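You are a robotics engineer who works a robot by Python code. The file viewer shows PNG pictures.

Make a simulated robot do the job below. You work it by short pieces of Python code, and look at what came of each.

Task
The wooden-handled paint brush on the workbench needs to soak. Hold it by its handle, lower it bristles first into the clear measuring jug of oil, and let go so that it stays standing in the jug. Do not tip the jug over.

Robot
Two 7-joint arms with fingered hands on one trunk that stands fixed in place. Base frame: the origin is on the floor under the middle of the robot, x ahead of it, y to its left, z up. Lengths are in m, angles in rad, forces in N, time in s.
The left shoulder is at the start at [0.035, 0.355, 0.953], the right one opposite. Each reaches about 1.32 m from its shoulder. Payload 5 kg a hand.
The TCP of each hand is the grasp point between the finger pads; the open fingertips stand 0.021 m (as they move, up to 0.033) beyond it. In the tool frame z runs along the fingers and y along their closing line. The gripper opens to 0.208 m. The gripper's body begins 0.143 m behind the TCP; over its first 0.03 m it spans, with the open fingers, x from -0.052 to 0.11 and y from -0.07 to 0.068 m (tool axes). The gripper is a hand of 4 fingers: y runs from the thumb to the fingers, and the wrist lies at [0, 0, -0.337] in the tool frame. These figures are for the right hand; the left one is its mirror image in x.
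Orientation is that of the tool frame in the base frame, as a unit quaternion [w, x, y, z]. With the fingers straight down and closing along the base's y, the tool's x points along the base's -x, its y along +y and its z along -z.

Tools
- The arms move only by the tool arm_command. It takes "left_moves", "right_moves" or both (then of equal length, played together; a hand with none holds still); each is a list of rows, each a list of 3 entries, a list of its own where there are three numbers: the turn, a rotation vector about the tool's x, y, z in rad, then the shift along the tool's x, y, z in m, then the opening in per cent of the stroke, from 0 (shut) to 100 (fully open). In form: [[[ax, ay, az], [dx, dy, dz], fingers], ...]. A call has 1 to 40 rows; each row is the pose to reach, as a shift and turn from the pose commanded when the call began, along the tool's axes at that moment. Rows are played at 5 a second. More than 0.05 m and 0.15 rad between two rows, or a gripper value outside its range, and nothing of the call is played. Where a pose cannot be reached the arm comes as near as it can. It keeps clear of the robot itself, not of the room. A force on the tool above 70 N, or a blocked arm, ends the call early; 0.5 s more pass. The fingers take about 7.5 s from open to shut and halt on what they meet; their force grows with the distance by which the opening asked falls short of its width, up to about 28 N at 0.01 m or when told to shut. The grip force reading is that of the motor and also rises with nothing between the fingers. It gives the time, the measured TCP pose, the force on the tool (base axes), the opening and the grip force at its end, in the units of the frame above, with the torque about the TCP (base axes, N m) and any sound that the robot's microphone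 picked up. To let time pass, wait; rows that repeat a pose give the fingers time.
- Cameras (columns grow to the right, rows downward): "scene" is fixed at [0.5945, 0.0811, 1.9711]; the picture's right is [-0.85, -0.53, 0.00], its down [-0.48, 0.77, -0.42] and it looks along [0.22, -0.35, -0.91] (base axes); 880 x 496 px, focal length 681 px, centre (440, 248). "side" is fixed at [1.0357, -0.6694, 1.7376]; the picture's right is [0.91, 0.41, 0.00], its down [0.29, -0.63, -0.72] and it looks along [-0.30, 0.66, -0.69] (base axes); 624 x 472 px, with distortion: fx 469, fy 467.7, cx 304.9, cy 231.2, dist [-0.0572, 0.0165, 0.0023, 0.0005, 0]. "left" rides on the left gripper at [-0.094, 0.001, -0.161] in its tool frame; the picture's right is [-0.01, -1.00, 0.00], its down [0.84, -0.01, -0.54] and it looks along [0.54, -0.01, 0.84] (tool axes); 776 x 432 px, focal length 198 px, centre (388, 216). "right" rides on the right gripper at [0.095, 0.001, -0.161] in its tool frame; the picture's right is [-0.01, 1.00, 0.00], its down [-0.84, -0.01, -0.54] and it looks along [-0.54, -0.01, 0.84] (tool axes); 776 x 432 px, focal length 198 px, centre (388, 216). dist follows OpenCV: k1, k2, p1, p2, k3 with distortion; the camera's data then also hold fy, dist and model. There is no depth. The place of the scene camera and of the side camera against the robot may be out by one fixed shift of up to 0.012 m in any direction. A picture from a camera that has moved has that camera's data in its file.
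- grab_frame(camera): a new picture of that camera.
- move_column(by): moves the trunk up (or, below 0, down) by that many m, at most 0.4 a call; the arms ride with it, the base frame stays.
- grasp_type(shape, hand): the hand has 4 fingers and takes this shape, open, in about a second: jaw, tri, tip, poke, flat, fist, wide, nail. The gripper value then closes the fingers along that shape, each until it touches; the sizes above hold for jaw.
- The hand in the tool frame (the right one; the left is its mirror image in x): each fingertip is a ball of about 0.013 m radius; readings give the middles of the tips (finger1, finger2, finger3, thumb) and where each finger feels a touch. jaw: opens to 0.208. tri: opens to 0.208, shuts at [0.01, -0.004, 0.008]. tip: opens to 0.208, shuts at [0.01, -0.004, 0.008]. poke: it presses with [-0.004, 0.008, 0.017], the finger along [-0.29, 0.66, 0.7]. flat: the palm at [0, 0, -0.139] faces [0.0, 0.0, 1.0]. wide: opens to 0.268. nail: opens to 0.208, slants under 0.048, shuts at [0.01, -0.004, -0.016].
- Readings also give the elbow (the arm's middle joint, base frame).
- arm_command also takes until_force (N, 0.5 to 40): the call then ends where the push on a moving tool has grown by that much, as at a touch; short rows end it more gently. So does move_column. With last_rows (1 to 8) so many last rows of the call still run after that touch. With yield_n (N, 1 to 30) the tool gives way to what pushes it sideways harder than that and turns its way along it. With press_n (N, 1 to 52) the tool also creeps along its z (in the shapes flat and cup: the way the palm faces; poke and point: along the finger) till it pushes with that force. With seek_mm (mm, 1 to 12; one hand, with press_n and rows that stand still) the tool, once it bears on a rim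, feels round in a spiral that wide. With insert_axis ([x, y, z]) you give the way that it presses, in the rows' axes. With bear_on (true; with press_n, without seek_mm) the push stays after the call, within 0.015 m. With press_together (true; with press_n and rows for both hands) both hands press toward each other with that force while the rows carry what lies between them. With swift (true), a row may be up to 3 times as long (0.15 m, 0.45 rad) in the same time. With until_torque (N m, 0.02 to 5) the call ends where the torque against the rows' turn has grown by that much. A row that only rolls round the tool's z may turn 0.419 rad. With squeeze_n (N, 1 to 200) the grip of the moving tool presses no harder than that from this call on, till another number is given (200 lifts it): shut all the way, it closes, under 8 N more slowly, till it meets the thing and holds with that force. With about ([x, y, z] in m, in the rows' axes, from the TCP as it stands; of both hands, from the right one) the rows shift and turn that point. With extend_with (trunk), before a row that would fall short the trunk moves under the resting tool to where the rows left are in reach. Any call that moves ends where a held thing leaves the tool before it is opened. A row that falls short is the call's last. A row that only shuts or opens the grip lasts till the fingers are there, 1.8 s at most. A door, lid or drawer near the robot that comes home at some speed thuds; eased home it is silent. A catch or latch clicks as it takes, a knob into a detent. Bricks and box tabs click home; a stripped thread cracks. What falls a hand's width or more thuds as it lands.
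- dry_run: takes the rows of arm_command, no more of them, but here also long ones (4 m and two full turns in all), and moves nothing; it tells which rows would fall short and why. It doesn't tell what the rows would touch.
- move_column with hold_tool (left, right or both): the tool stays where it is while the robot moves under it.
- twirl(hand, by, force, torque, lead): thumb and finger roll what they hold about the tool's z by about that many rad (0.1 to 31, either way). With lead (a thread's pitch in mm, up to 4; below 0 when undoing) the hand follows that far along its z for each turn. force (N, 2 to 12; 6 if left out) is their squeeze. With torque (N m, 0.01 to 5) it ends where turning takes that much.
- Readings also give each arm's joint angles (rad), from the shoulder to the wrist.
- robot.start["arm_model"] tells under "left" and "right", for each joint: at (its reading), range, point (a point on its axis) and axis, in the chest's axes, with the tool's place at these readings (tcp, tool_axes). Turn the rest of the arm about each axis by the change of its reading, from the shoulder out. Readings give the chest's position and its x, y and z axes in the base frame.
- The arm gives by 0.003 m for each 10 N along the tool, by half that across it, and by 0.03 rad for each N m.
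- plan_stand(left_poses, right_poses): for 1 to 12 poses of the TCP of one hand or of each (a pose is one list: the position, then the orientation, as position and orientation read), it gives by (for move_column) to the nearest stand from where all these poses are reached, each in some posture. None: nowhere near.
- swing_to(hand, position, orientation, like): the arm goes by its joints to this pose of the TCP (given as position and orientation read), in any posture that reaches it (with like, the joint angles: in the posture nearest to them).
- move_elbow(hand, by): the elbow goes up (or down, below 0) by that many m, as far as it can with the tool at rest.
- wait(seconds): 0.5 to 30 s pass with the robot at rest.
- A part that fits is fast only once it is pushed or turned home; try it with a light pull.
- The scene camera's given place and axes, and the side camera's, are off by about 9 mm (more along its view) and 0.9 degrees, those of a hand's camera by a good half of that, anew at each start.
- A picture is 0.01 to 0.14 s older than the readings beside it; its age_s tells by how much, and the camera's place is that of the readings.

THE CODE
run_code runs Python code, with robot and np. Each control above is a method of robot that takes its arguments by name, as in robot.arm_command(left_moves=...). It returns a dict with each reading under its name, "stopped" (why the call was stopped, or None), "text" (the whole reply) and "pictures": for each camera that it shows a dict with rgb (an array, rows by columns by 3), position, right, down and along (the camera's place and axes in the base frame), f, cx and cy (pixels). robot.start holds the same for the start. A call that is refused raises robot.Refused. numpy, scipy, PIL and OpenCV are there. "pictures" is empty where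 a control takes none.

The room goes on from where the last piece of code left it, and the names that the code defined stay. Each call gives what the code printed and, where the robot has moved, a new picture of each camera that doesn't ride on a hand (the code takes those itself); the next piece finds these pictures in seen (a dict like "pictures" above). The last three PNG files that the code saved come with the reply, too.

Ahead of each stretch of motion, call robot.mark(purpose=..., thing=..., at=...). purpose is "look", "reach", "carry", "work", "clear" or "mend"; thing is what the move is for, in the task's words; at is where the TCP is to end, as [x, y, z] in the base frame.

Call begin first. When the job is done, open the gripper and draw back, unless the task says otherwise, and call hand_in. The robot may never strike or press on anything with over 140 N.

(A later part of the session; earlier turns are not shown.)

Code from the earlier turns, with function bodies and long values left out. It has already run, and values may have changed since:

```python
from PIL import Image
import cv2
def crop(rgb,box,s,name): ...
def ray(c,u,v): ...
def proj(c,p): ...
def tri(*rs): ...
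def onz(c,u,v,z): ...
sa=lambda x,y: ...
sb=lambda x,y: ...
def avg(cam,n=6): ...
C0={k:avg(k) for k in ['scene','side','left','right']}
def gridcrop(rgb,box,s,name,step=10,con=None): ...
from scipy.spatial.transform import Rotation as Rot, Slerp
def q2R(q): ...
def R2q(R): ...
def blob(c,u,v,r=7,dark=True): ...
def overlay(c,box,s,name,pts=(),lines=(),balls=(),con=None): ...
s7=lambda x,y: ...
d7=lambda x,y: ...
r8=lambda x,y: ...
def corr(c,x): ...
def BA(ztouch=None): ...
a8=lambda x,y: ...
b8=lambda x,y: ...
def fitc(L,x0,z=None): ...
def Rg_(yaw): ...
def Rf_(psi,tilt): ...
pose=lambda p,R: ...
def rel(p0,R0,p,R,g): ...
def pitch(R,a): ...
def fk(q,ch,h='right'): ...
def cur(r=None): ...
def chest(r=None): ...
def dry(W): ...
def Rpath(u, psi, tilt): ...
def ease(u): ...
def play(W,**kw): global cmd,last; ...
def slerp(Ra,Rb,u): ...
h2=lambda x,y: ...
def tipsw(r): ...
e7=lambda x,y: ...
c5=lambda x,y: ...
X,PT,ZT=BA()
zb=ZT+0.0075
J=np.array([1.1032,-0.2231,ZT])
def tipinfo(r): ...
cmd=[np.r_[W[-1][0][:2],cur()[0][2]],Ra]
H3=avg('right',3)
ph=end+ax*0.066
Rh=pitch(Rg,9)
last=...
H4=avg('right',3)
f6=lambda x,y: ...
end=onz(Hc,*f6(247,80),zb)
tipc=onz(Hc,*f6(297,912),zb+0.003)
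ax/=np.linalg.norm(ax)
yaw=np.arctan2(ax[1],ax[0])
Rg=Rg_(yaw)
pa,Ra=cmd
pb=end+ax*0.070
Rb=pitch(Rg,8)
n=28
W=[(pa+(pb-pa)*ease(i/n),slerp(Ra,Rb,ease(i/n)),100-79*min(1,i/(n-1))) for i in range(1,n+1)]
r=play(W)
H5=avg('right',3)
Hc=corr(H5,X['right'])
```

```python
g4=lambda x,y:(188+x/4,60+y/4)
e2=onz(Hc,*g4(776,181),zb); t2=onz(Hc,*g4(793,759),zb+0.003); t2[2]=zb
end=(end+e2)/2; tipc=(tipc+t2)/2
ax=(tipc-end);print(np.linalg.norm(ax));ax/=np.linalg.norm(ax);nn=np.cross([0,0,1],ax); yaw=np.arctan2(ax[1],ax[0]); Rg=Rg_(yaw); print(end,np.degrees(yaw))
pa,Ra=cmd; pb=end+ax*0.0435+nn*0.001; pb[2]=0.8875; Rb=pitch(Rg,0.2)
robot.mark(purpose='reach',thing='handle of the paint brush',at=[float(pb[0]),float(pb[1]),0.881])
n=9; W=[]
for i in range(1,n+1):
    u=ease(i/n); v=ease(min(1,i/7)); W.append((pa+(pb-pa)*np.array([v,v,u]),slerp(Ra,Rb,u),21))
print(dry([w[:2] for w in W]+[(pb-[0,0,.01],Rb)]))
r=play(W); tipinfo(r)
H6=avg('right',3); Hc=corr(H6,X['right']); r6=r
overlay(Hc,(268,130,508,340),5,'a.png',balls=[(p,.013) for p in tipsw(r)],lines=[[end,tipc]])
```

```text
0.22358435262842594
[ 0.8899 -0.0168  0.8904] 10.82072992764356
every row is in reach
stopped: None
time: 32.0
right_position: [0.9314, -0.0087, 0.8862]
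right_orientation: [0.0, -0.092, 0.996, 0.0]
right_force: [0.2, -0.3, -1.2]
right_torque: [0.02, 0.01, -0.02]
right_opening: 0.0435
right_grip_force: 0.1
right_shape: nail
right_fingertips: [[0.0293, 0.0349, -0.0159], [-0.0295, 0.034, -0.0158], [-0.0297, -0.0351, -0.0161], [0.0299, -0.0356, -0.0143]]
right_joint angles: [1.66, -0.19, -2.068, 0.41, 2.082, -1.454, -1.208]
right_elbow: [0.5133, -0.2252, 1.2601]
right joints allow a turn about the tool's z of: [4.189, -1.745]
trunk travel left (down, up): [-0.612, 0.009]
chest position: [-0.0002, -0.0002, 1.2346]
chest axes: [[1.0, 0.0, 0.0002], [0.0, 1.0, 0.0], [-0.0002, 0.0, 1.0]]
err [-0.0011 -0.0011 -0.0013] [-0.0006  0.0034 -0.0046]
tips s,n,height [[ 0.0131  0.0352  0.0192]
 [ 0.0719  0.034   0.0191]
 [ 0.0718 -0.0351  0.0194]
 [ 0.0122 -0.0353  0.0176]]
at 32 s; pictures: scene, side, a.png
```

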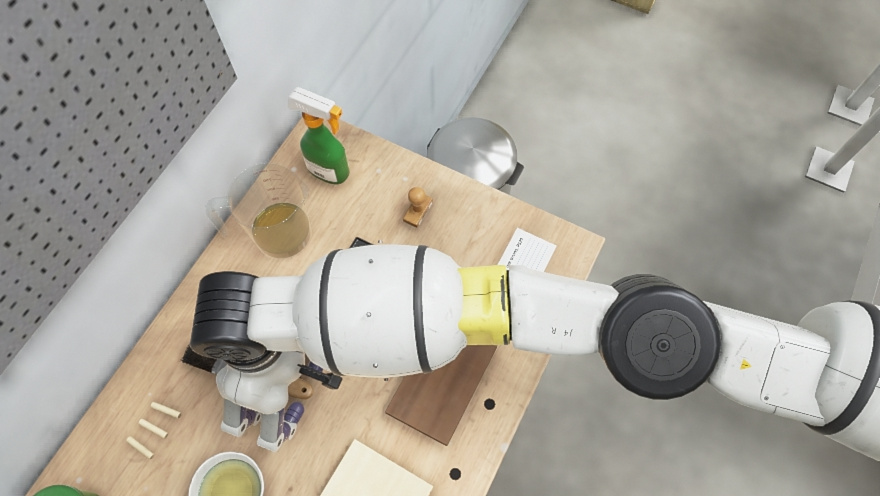

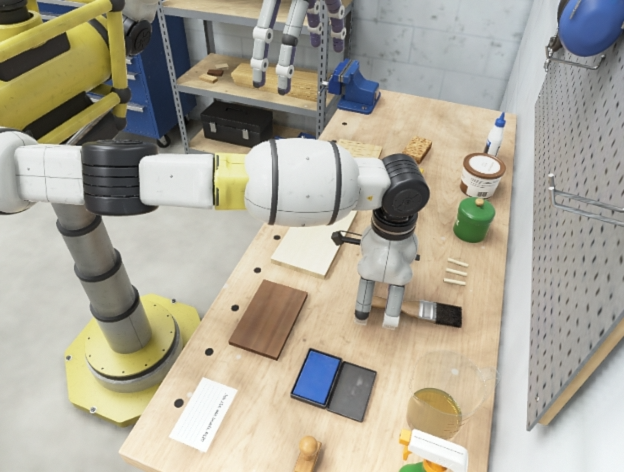

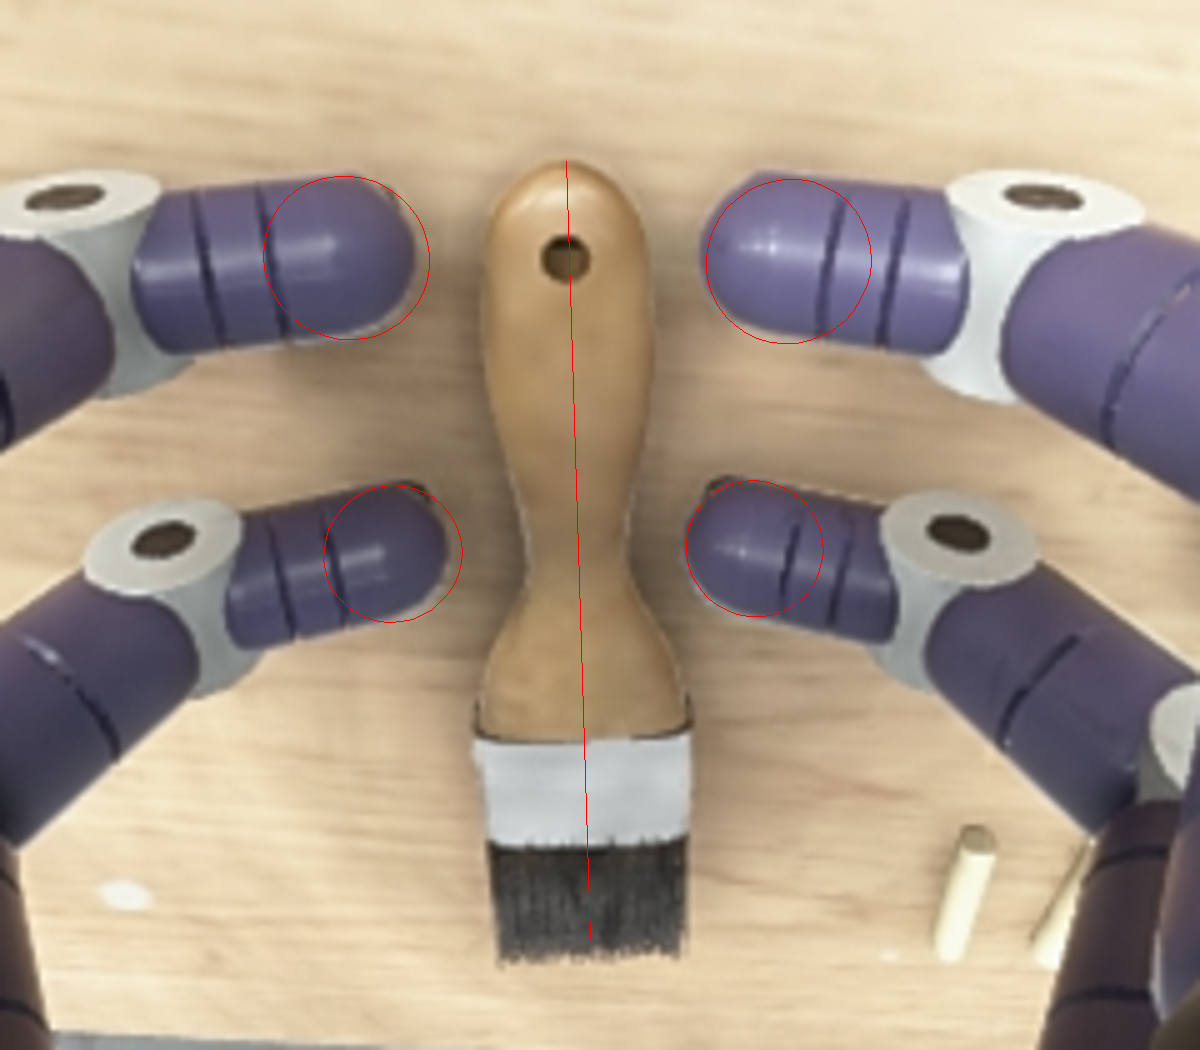

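```python
r=play([(cmd[0]+nn*0.0008,cmd[1],21)]*6,press_n=3); tipinfo(r)
hts=tipsw(r)[:,2]-ZT
if not r['stopped'] and hts.mean()<0.0155:
    r=play([(cmd[0],cmd[1],0)]*3,press_n=3,squeeze_n=5); tipinfo(r)
H7=avg('right',3); Hc=corr(H7,X['right']); r7=r
overlay(Hc,(268,130,508,340),5,'a.png',balls=[(p,.013) for p in tipsw(r)],lines=[[end,tipc]])
```

```text
stopped: None
time: 33.6
right_position: [0.9316, -0.0083, 0.8809]
right_orientation: [0.002, -0.093, 0.996, -0.001]
right_force: [0.5, -0.4, -0.5]
right_mean force: [-0.13, -0.26, 0.19]
right_torque: [0.01, -0.03, 0.0]
right_opening: 0.0435
right_grip_force: 0.2
right_shape: nail
right_fingertips: [[0.0293, 0.0349, -0.0159], [-0.0295, 0.034, -0.0158], [-0.0297, -0.0351, -0.0161], [0.0299, -0.0356, -0.0143]]
right_joint angles: [1.651, -0.194, -2.066, 0.407, 2.073, -1.449, -1.208]
right_elbow: [0.5139, -0.2239, 1.2576]
right joints allow a turn about the tool's z of: [4.189, -1.745]
trunk travel left (down, up): [-0.612, 0.009]
chest position: [-0.0004, -0.0002, 1.2345]
chest axes: [[1.0, 0.0, 0.0004], [0.0, 1.0, 0.0], [-0.0004, 0.0, 1.0]]
err [-0.0007 -0.0015 -0.0066] [-0.0023 -0.0007 -0.0027]
tips s,n,height [[ 0.0132  0.0355  0.0137]
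 [ 0.072   0.0345  0.0138]
 [ 0.0721 -0.0346  0.0143]
 [ 0.0125 -0.035   0.0123]]
stopped: None
time: 35.9
right_position: [0.9319, -0.0085, 0.8807]
right_orientation: [0.002, -0.094, 0.996, 0.0]
right_force: [0.2, -0.2, 1.9]
right_mean force: [-0.43, -0.57, 2.7]
right_torque: [0.03, -0.03, 0.01]
right_opening: 0.0162
right_grip_force: 5.0
right_shape: nail
right_fingertips: [[0.0289, 0.017, -0.0155], [-0.029, 0.0211, -0.0158], [-0.0296, -0.0224, -0.0161], [0.03, -0.0214, -0.0163]]
right_touch: [[0.0294, 0.006, -0.012], [-0.0292, 0.0106, -0.01], [-0.0277, -0.0133, -0.0107], [0.029, -0.0119, -0.012]]
right_joint angles: [1.651, -0.192, -2.066, 0.41, 2.072, -1.447, -1.208]
right_elbow: [0.5139, -0.223, 1.2558]
right joints allow a turn about the tool's z of: [4.189, -1.745]
trunk travel left (down, up): [-0.612, 0.009]
chest position: [-0.0006, -0.0002, 1.2346]
chest axes: [[1.0, 0.0, 0.0005], [0.0, 1.0, 0.0], [-0.0005, 0.0, 1.0]]
err [-0.0004 -0.0017 -0.0068] [-0.0003 -0.0006 -0.0007]
tips s,n,height [[ 0.0138  0.0173  0.0132]
 [ 0.0717  0.0213  0.0137]
 [ 0.0723 -0.0222  0.014 ]
 [ 0.0127 -0.0211  0.014 ]]
at 36 s; pictures: scene, side, a.png
```

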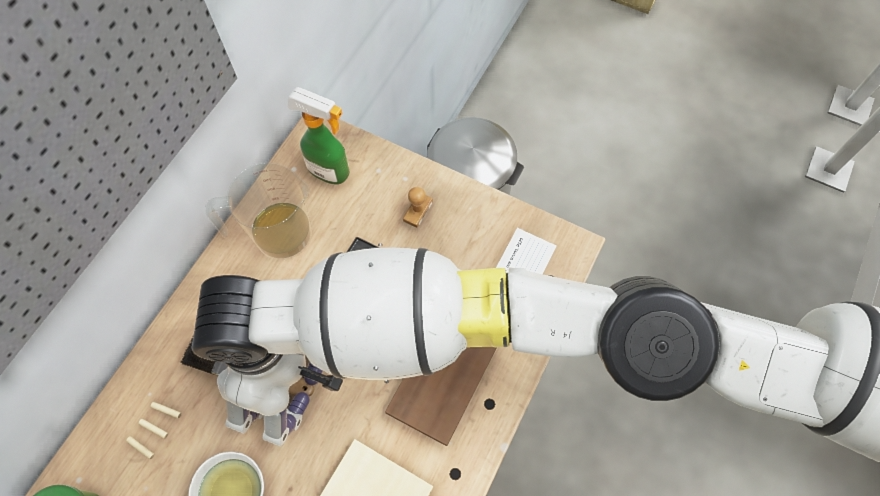

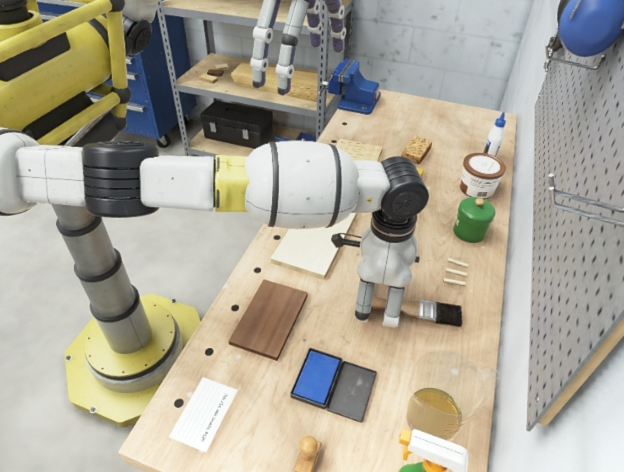

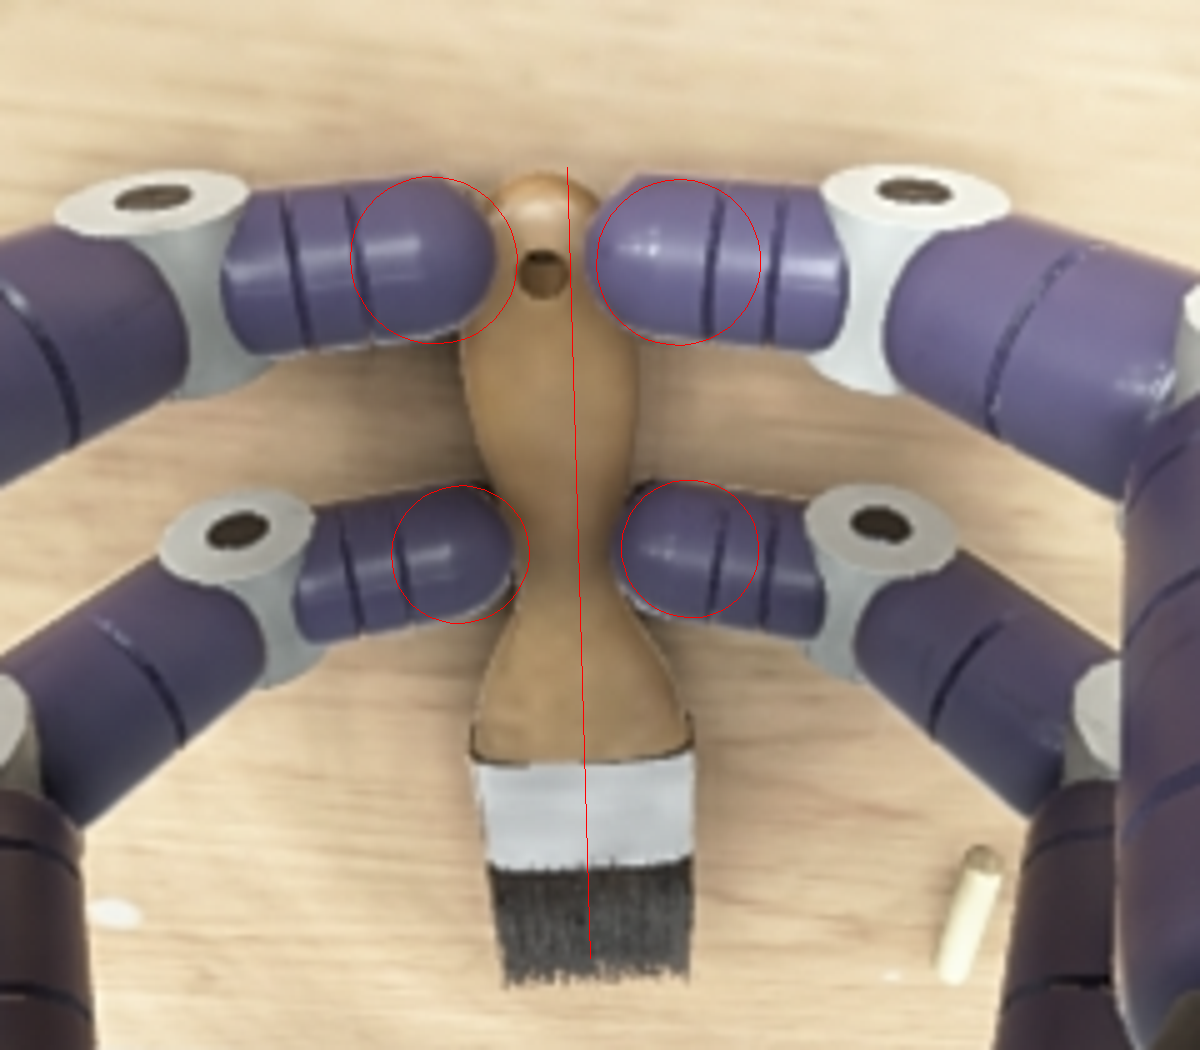

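```python
cmd[0]=np.r_[cmd[0][:2],0.880]
robot.mark(purpose='carry',thing='wooden-handled paint brush',at=[float(cmd[0][0]),float(cmd[0][1]),0.91])
pa,Ra=cmd
r=play([(pa+[0,0,d],Ra,0) for d in (0.004,0.011,0.019,0.026,0.030)],squeeze_n=7); tipinfo(r)
H8=avg('right',3); Hc=corr(H8,X['right']); r8_=r
overlay(Hc,(268,130,508,340),5,'a.png',balls=[(p,.013) for p in tipsw(r)])
D8=corr(avg('side',3),X['side']); overlay(D8,(340,250,480,345),7,'b.png',lines=[[end+[0,0,.029],tipc+[0,0,.029]]])
```

```text
stopped: None
time: 37.3
right_position: [0.9305, -0.0081, 0.9096]
right_orientation: [0.001, -0.093, 0.996, -0.001]
right_force: [0.5, -1.8, -1.5]
right_torque: [0.03, 0.05, 0.01]
right_opening: 0.015
right_grip_force: 7.3
right_shape: nail
right_fingertips: [[0.0284, 0.0162, -0.0151], [-0.0288, 0.0196, -0.0161], [-0.0292, -0.0215, -0.0152], [0.0305, -0.0206, -0.0163]]
right_touch: [[0.0259, 0.0078, -0.0052], [-0.022, 0.0114, -0.0039], [-0.0251, -0.013, -0.0059], [0.0291, -0.0137, -0.0058]]
right_joint angles: [1.676, -0.194, -2.04, 0.403, 2.063, -1.482, -1.208]
right_elbow: [0.5147, -0.2244, 1.2684]
right joints allow a turn about the tool's z of: [4.189, -1.745]
trunk travel left (down, up): [-0.612, 0.009]
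chest position: [-0.0004, -0.0002, 1.2346]
chest axes: [[1.0, 0.0, 0.0004], [0.0, 1.0, 0.0], [-0.0004, 0.0, 1.0]]
err [-0.0018 -0.0013 -0.0004] [-0.0025  0.0013 -0.0027]
tips s,n,height [[ 0.0131  0.0172  0.0417]
 [ 0.0703  0.0205  0.0428]
 [ 0.0706 -0.0206  0.042 ]
 [ 0.0109 -0.0196  0.043 ]]
at 37 s; pictures: scene, side, a.png, b.png
```

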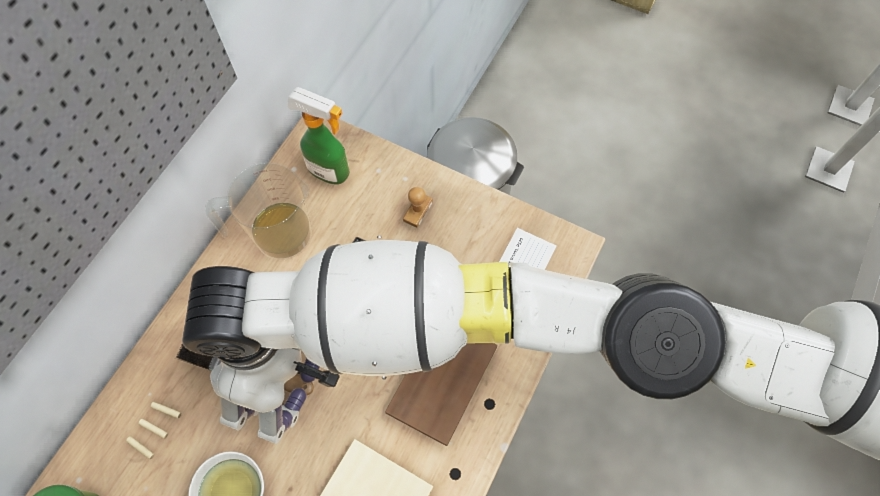

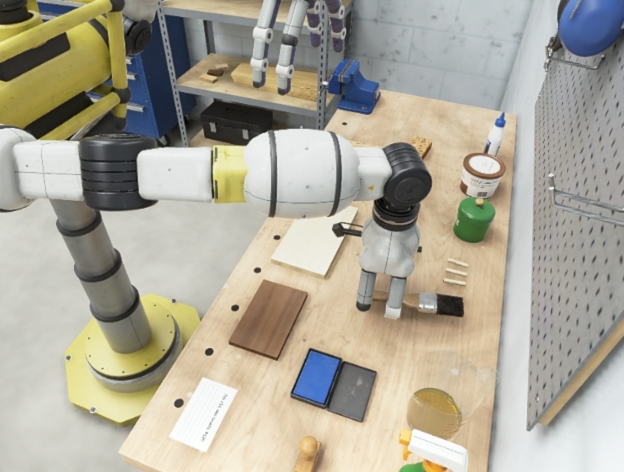

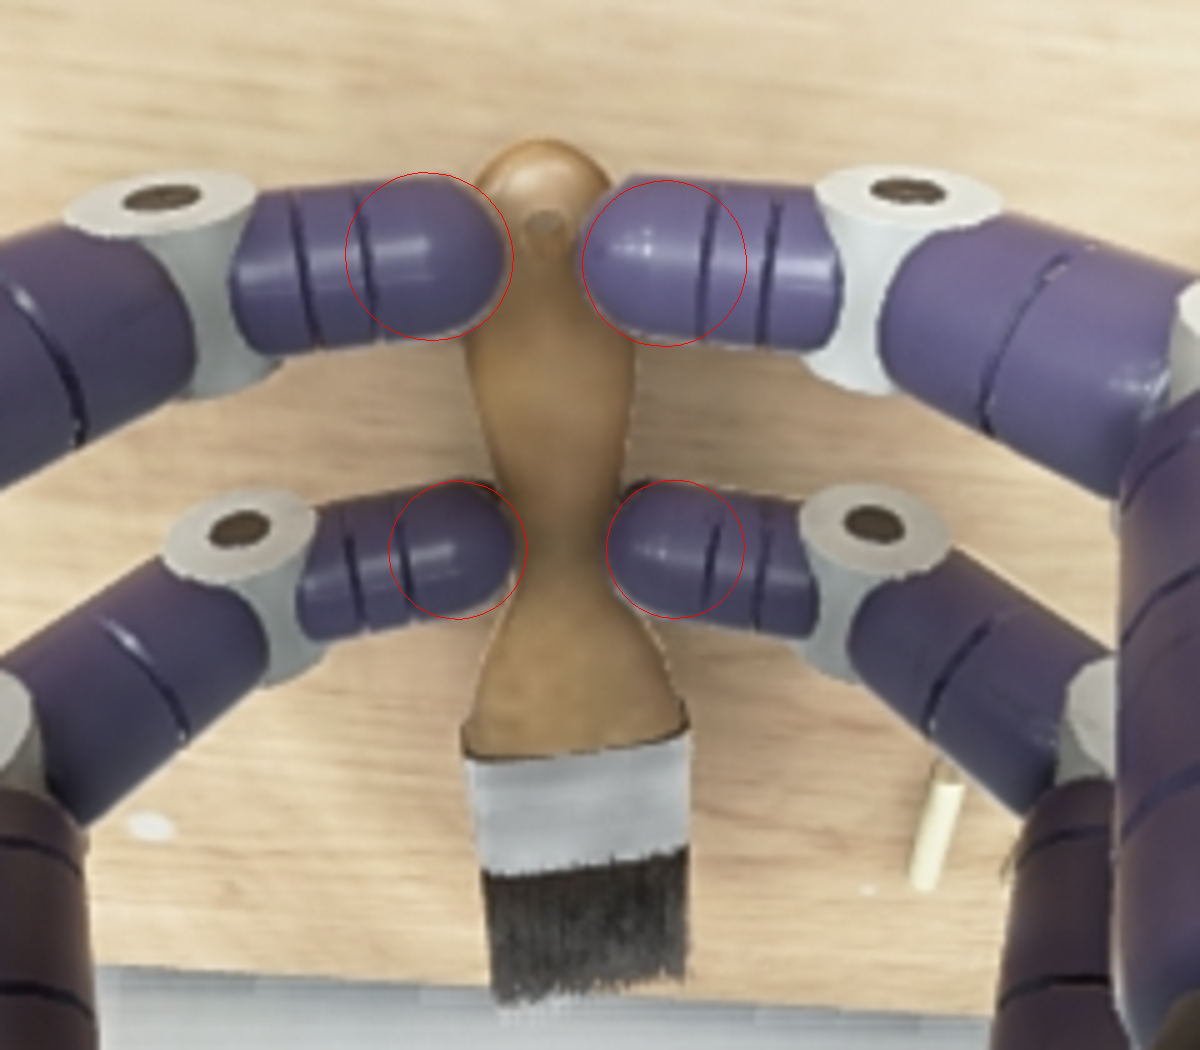

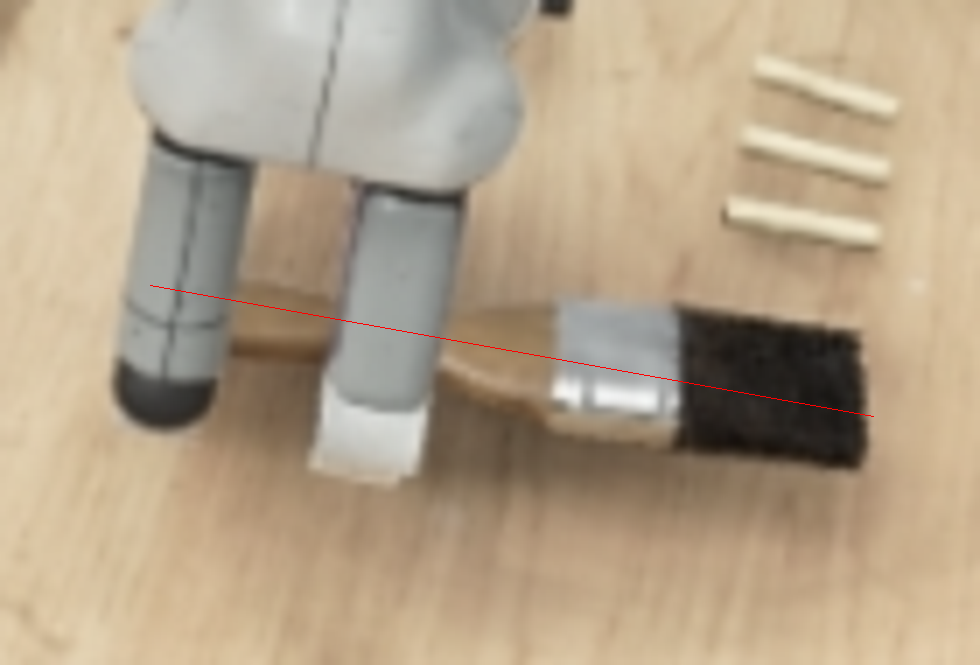

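```python
import time
def flow(A,B,pts,r=9):
    a=cv2.cvtColor(A['rgb'],cv2.COLOR_RGB2GRAY);b=cv2.cvtColor(B['rgb'],cv2.COLOR_RGB2GRAY)
    p=np.array(pts,np.float32).reshape(-1,1,2); q,_,_=cv2.calcOpticalFlowPyrLK(a,b,p,None,winSize=(2*r+1,2*r+1),maxLevel=1); return (q-p)[:,0]
k5=lambda x,y:(268+x/5,130+y/5)
H9=avg('right',6)
print(flow(H8,H9,[k5(543,145),k5(466,755),k5(690,730),k5(482,875),k5(690,850)],5))
S9=corr(avg('scene',4),X['scene']); D9=corr(avg('side',4),X['side']); Hc=corr(H9,X['right'])
m7=lambda x,y:(340+x/7,250+y/7)
p,R=cur()
for n,a,b in [('fer-y',k5(467,760),m7(552,408)),('fer+y',k5(690,735),m7(556,299)),('bri-y',k5(482,875),m7(680,422)),('bri+y',k5(689,850),m7(675,305)),('tip-y',k5(495,1003),m7(866,440)),('tip+y',k5(686,978),m7(861,332))]:
    q,e=tri(ray(Hc,*a),ray(D9,*b)); print(n,R.T@(q-p),e)
gridcrop(H9['rgb'],(330,145,430,290),8,'a.png',con=(0,200))
gridcrop(S9['rgb'],(170,320,330,450),7,'b.png',con=(0,220))
```

```text
[[ 0.4678  0.0433]
 [ 0.1135 -0.0615]
 [-0.0058 -0.118 ]
 [ 0.1044  0.108 ]
 [-0.084   0.1141]]
fer-y [-0.0852 -0.025  -0.0174] [0.0012, 0.0012]
fer+y [-0.0846  0.0239 -0.0113] [0.0016, 0.0016]
bri-y [-0.1227 -0.024  -0.0205] [0.0009, 0.0009]
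bri+y [-0.1202  0.0251 -0.0162] [0.0009, 0.0009]
tip-y [-0.1758 -0.023  -0.024 ] [0.001, 0.001]
tip+y [-0.1771  0.0269 -0.0162] [0.0003, 0.0003]
at 37 s; pictures: a.png, b.png
```

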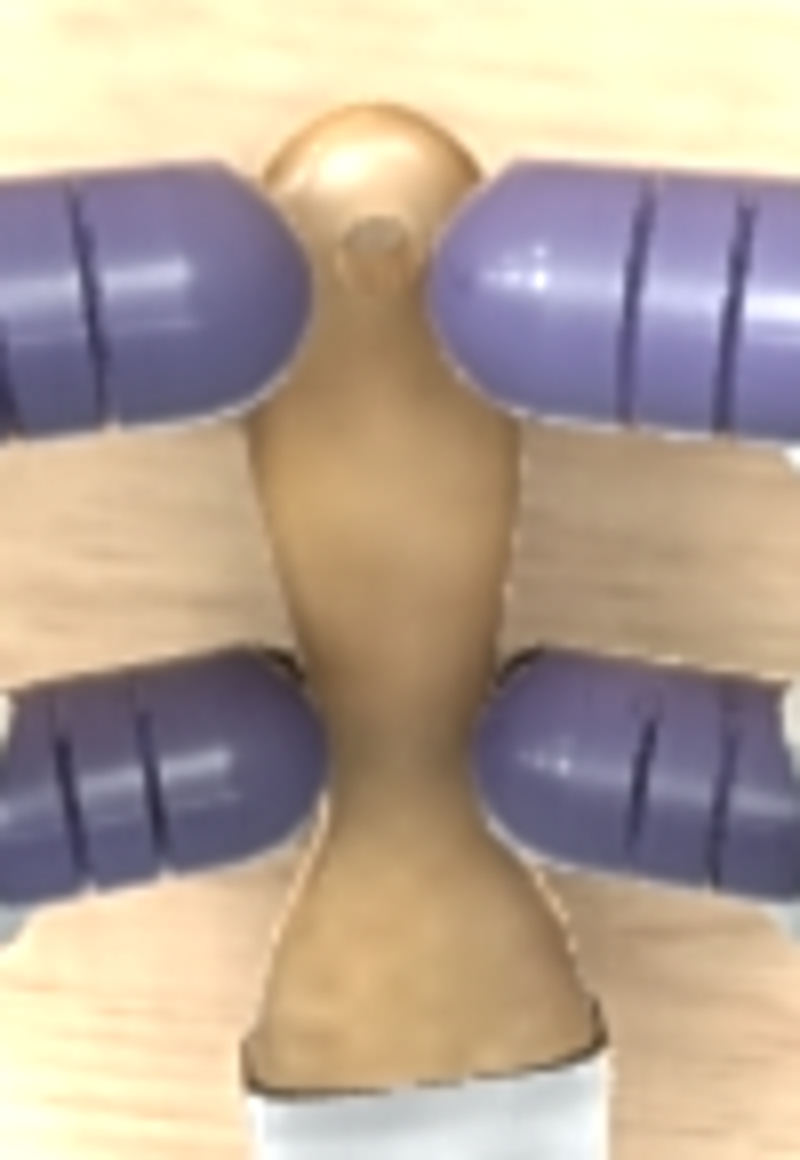

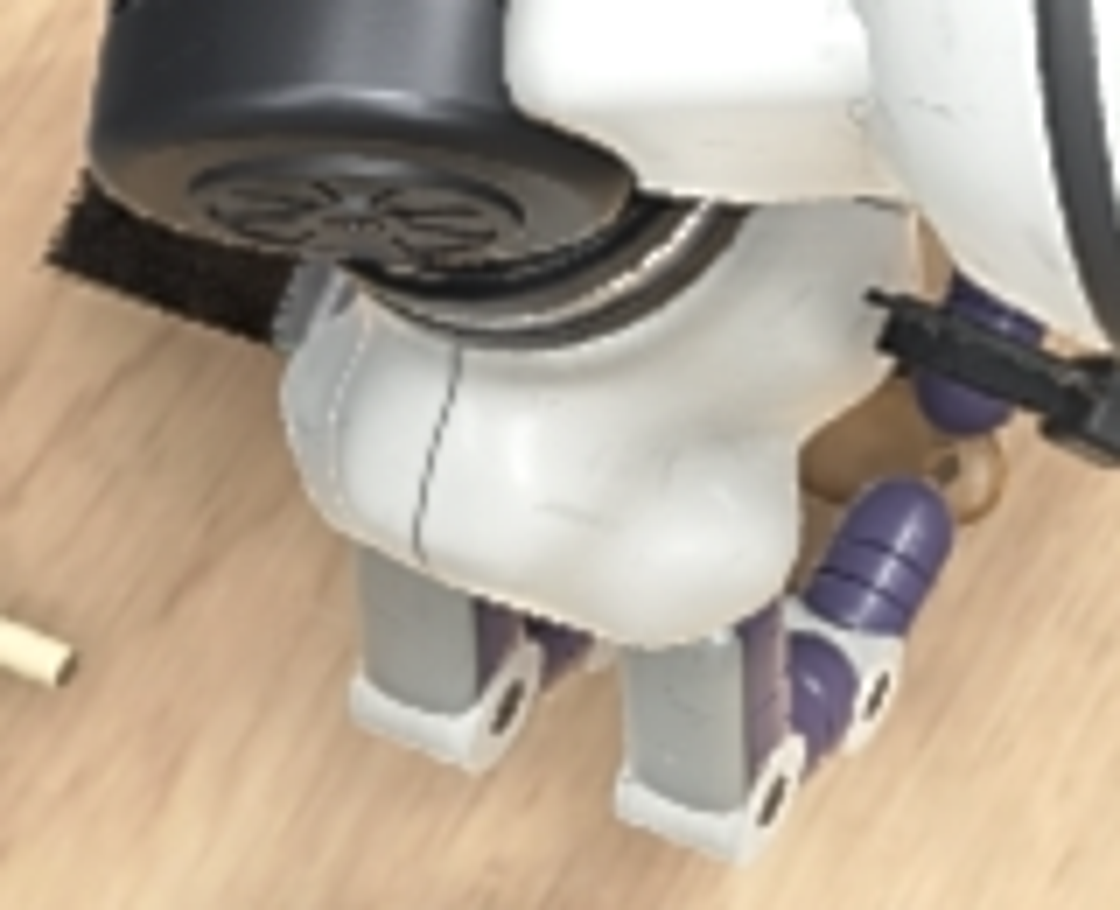

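```python
p,R=cur(); n7=lambda x,y:(170+x/7,320+y/7)
q,e=tri(ray(Hc,*k5(907,190)),ray(S9,*n7(878,700))); print('distal pin',R.T@(q-p),e)
b=blob(H9,548,199,r=16); print(b)
q,e=tri(ray(Hc,*b),ray(S9,*n7(773,805))); print('mid pin',R.T@(q-p),e)
q,e=tri(ray(Hc,330+373/8,145+255/8),ray(S9,*n7(946,466))); print('hole',R.T@(q-p),e)
gridcrop(H9['rgb'],(0,0,776,432),2,'a.png')
i1=gridcrop(C0['scene']['rgb'],(275,75,365,195),7,'b.png'); i2=gridcrop(C0['side']['rgb'],(385,412,480,472),7,'b.png'); i3=gridcrop(C0['right']['rgb'],(365,300,410,350),8,'b.png',con=(150,255))
Wd=Image.new('RGB',(1300,840));Wd.paste(i1,(0,0));Wd.paste(i2,(630,0));Wd.paste(i3,(630,420));Wd.save('b.png')
```

```text
distal pin [ 0.044   0.0493 -0.0265] [0.0001, 0.0001]
(np.float64(532.4887482795298), np.float64(201.41149839834256))
mid pin [ 0.0437  0.0796 -0.0731] [0.0014, 0.0014]
hole [ 0.0326 -0.0033 -0.0127] [0.0004, 0.0004]
at 37 s; pictures: a.png, b.png
```

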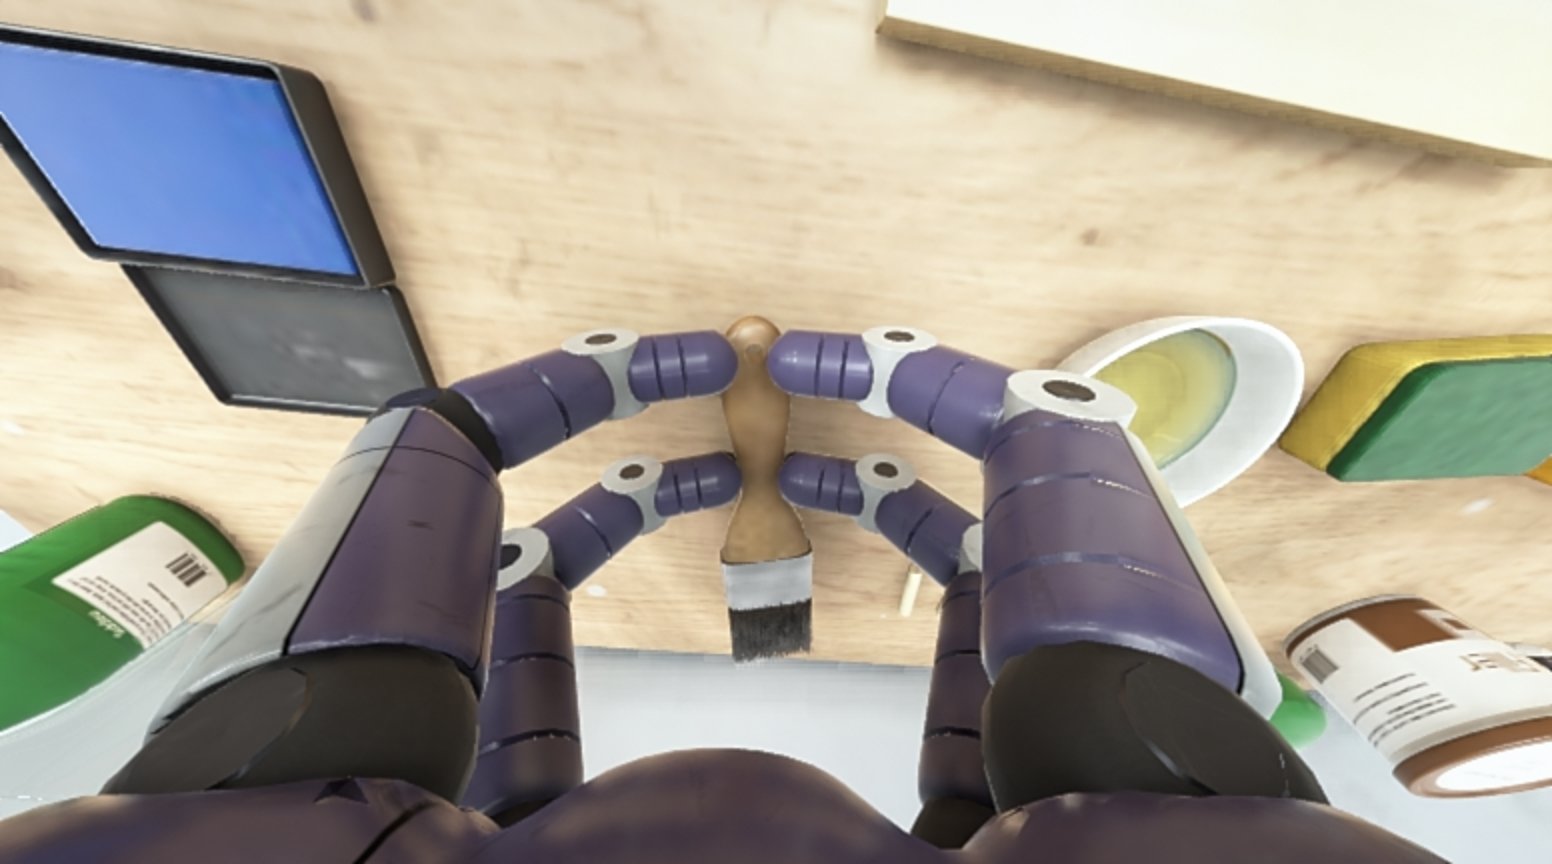

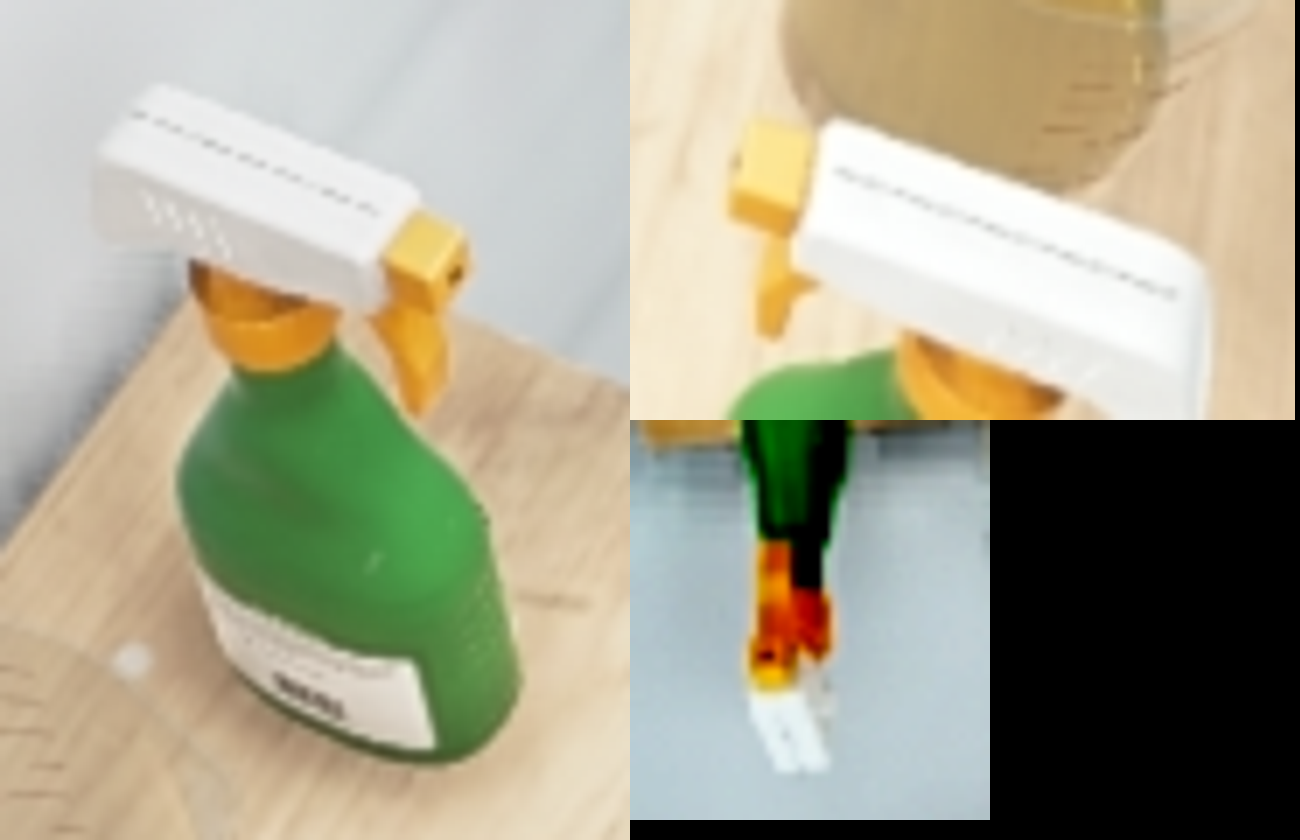

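```python
bt=np.array([-0.177,0.002,-0.014]); ZR=1.0265
psi=np.radians(10); Rf=Rf_(psi,np.radians(12)); hd=np.array([np.cos(psi),np.sin(psi),0])
tipA=np.r_[J[:2],ZR+0.03]-hd*0.006; pA=tipA-Rf@bt
pF=np.r_[J[:2],ZT+0.013]-Rf@bt
p0,R0=cmd
rv=Rot.from_matrix(Rf@R0.T).as_rotvec()
if rv[0]<0: rv=rv*(1-2*np.pi/np.linalg.norm(rv))
def trap(t,a=0.2):
    t=np.clip(t,0,1); v=1/(1-a)
    return v*t*t/(2*a) if t<a else (1-v*(1-t)**2/(2*a) if t>1-a else v*(t-a/2))
from math import comb
def bez(Q,u): n=len(Q)-1; return sum(comb(n,i)*(1-u)**(n-i)*u**i*np.array(q) for i,q in enumerate(Q))
Q=[p0,p0+[-0.03,0,0.07],[0.86,-0.05,1.06],[0.98,-0.13,1.29],pA]
n=40; W=[(bez(Q,trap(i/n,0.2)),Rot.from_rotvec(rv*trap((i-1)/33,0.2)).as_matrix()@R0,0) for i in range(1,n+1)]
body=np.array([[x,y,-0.012] for x in (-0.177,-0.13,-0.085) for y in (-.026,.026)]+[[x,y,z] for x in(-.045,.045) for y,z in((.096,-.07),(-.096,-.07),(.06,-.02),(-.06,-.02),(0,0))]+[[.11,0,-.16]])
for i,(p,R,_) in enumerate(W):
    Bp=p+body@R.T; dr=np.linalg.norm(Bp[:,:2]-J[:2],axis=1)-0.065; dz=Bp[:,2]-ZR
    dj=np.hypot(np.clip(dr,0,None),np.clip(dz,0,None)).min(); w=p-R[:,2]*0.337
    if i%3==0: print(i,p,'tip',p+R@bt,'low %.3f jug %.3f reach %.3f'%(Bp[:,2].min()-ZT,dj,np.linalg.norm(w-[0.02,-0.355,1.234])),w)
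p_,R_=cmd
print(robot.dry_run(right_moves=[rel(p_,R_,p,R,0) for p,R,_ in W[1:]]+[rel(p_,R_,pF,Rf,0)])['text'],pF)
```

```text
0 [ 0.9321 -0.0068  0.9105] tip [1.1055 0.0283 0.9252] low 0.027 jug 0.105 reach 0.975 [ 0.9309 -0.0071  1.2475]
3 [ 0.9285 -0.0071  0.9188] tip [1.1039 0.0163 0.9333] low 0.036 jug 0.105 reach 0.968 [ 0.9299 -0.0243  1.2554]
6 [ 0.9208 -0.0092  0.9378] tip [ 1.0976 -0.0212  0.9482] low 0.054 jug 0.110 reach 0.946 [ 0.9233 -0.0776  1.2678]
9 [ 0.9115 -0.0157  0.9676] tip [ 1.0783 -0.0763  0.9629] low 0.067 jug 0.063 reach 0.902 [ 0.8984 -0.1536  1.2748]
12 [ 0.9065 -0.0266  1.0023] tip [ 1.05   -0.1269  0.9732] low 0.073 jug 0.040 reach 0.850 [ 0.8586 -0.2208  1.2735]
15 [ 0.908  -0.0414  1.0414] tip [ 1.018  -0.1674  0.9816] low 0.080 jug 0.028 reach 0.796 [ 0.8109 -0.2712  1.268 ]
18 [ 0.9178 -0.0598  1.084 ] tip [ 0.988  -0.194   0.9912] low 0.090 jug 0.035 reach 0.746 [ 0.763  -0.2998  1.263 ]
21 [ 0.9367 -0.0816  1.1278] tip [ 0.9662 -0.2054  1.004 ] low 0.105 jug 0.053 reach 0.706 [ 0.7233 -0.305   1.2623]
24 [ 0.9653 -0.1062  1.1697] tip [ 0.9583 -0.2026  1.0207] low 0.126 jug 0.064 reach 0.684 [ 0.6997 -0.2885  1.2686]
27 [ 1.0036 -0.1333  1.2054] tip [ 0.969  -0.1889  1.0404] low 0.151 jug 0.061 reach 0.688 [ 0.6991 -0.2558  1.2821]
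30 [ 1.0509 -0.1623  1.2297] tip [ 1.0042 -0.1846  1.0599] low 0.175 jug 0.044 reach 0.723 [ 0.7298 -0.2364  1.3001]
33 [ 1.1013 -0.1901  1.2364] tip [ 1.052  -0.2008  1.0662] low 0.183 jug 0.039 reach 0.768 [ 0.7767 -0.2473  1.3065]
36 [ 1.135  -0.2075  1.2306] tip [ 1.0857 -0.2183  1.0604] low 0.177 jug 0.033 reach 0.798 [ 0.8104 -0.2648  1.3007]
39 [ 1.1467 -0.2134  1.2267] tip [ 1.0973 -0.2241  1.0565] low 0.173 jug 0.030 reach 0.809 [ 0.822  -0.2706  1.2968]
right hand would fall short: row 32 (row 32: the arm is stretched; short by 0.015 m and 4.538 rad; another posture of the arm reaches the last pose; with extend_with the robot looks for a place from which the rows are in reach)
right fingertips at the last pose, as now bent (base frame): [[1.144, -0.231, 1.097], [1.133, -0.237, 1.04], [1.127, -0.196, 1.04], [1.138, -0.195, 1.098]] [ 1.1526 -0.2124  1.0661]
at 37 s; pictures: scene, side
```

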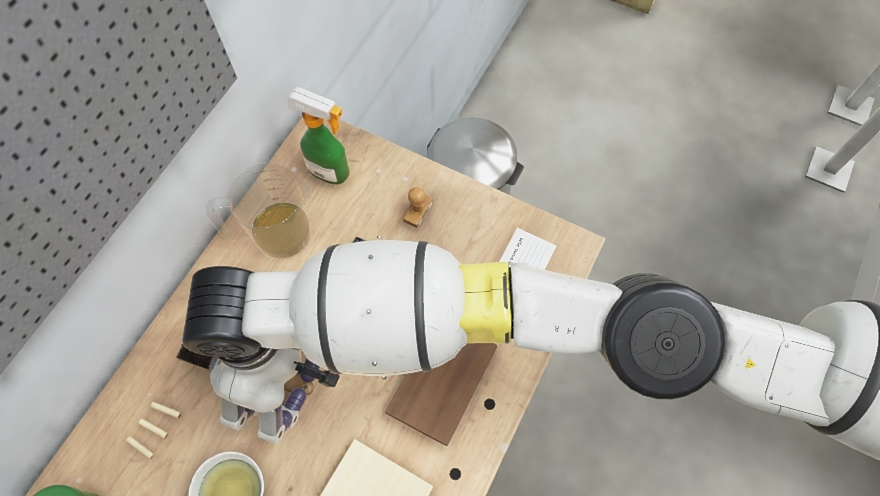

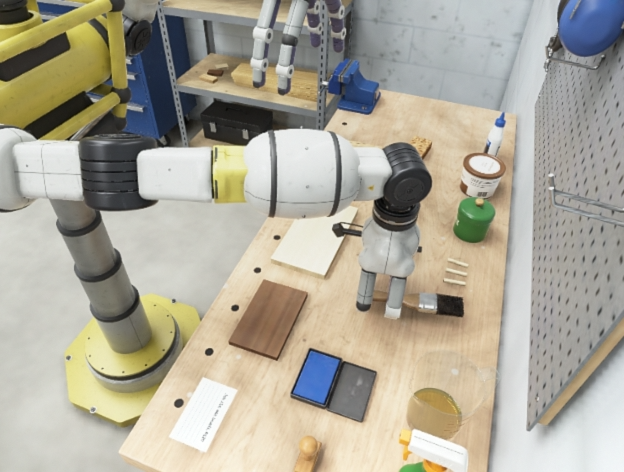

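```python
psi=np.radians(15); Rf=Rf_(psi,np.radians(11)); hd=np.array([np.cos(psi),np.sin(psi),0])
tipA=np.r_[J[:2],ZR+0.032]-hd*0.012; pA=tipA-Rf@bt
pF=np.r_[J[:2],ZT+0.013]-hd*0.003-Rf@bt
rv=Rot.from_matrix(Rf@R0.T).as_rotvec(); print(rv,np.degrees(np.linalg.norm(rv)))
Q=[p0,p0+[-0.035,0,0.07],[0.85,-0.03,1.07],[0.975,-0.13,1.29],pA]
n=40; W=[(bez(Q,trap(i/n,0.2)),Rot.from_rotvec(rv*trap((i-1)/34,0.2)).as_matrix()@R0,0) for i in range(1,n+1)]
q=np.array(last['right_joint angles']); ch=chest()
for i,(p,R,_) in enumerate(W+[(pA+(pF-pA)*u,Rf,0) for u in (.33,.66,1)]):
    for _ in range(8):
        t,Rr_,pts,axs=fk(q,ch); Jm=np.vstack([np.cross(axs,t-pts).T,axs.T]); e=np.r_[p-t,Rot.from_matrix(R@Rr_.T).as_rotvec()]
        q=q+0.6*Jm.T@np.linalg.solve(Jm@Jm.T+1e-4*np.eye(6),e)
    Bp=p+body@R.T; dr=np.linalg.norm(Bp[:,:2]-J[:2],axis=1)-0.065; dz=Bp[:,2]-ZR
    if i%3==0: print(i,q.round(2),'elbow',pts[3].round(2),'jug %.3f'%np.hypot(np.clip(dr,0,None),np.clip(dz,0,None)).min())
print(robot.dry_run(right_moves=[rel(p_,R_,p,R,0) for p,R,_ in W[1:]]+[rel(p_,R_,pF,Rf,0)])['text'],pA,pF)
```

```text
[ 1.9177  0.4396 -2.3767] 176.78010720382386
0 [ 1.68 -0.2  -2.04  0.39  2.06 -1.48 -1.21] elbow [ 0.51 -0.22  1.27] jug 0.105
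3 [ 1.7  -0.14 -2.02  0.48  2.09 -1.46 -1.13] elbow [ 0.52 -0.25  1.28] jug 0.106
6 [ 1.74 -0.   -1.97  0.68  2.15 -1.37 -0.93] elbow [ 0.52 -0.32  1.31] jug 0.112
9 [ 1.77  0.18 -1.91  0.93  2.23 -1.2  -0.65] elbow [ 0.52 -0.41  1.32] jug 0.072
12 [ 1.79  0.36 -1.88  1.15  2.29 -0.99 -0.4 ] elbow [ 0.5  -0.5   1.33] jug 0.049
15 [ 1.81  0.5  -1.89  1.34  2.32 -0.75 -0.14] elbow [ 0.47 -0.57  1.34] jug 0.039
18 [ 1.87  0.61 -1.94  1.5   2.32 -0.48  0.14] elbow [ 0.44 -0.62  1.35] jug 0.035
21 [ 2.    0.64 -2.12  1.63  2.33 -0.17  0.47] elbow [ 0.42 -0.63  1.4 ] jug 0.046
24 [ 2.2   0.54 -2.4   1.7   2.53  0.17  0.7 ] elbow [ 0.4  -0.6   1.48] jug 0.056
27 [ 2.29  0.43 -2.54  1.72  2.85  0.4   0.81] elbow [ 0.39 -0.55  1.52] jug 0.056
30 [ 2.31  0.34 -2.59  1.65  3.1   0.5   0.88] elbow [ 0.4  -0.51  1.54] jug 0.045
33 [ 2.27  0.3  -2.6   1.52  3.2   0.47  0.91] elbow [ 0.42 -0.49  1.53] jug 0.041
36 [ 2.21  0.31 -2.58  1.42  3.17  0.42  0.92] elbow [ 0.43 -0.49  1.5 ] jug 0.035
39 [ 2.19  0.31 -2.58  1.39  3.15  0.4   0.92] elbow [ 0.44 -0.49  1.5 ] jug 0.032
42 [ 1.94  0.34 -2.49  1.34  2.96  0.53  0.97] elbow [ 0.49 -0.5   1.38] jug 0.000
every row is in reach
right fingertips at the last pose, as now bent (base frame): [[1.139, -0.229, 1.098], [1.129, -0.236, 1.041], [1.119, -0.195, 1.04], [1.129, -0.193, 1.099]] [ 1.137  -0.212   1.2296] [ 1.1457 -0.2096  1.067 ]
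at 37 s; pictures: scene, side
```

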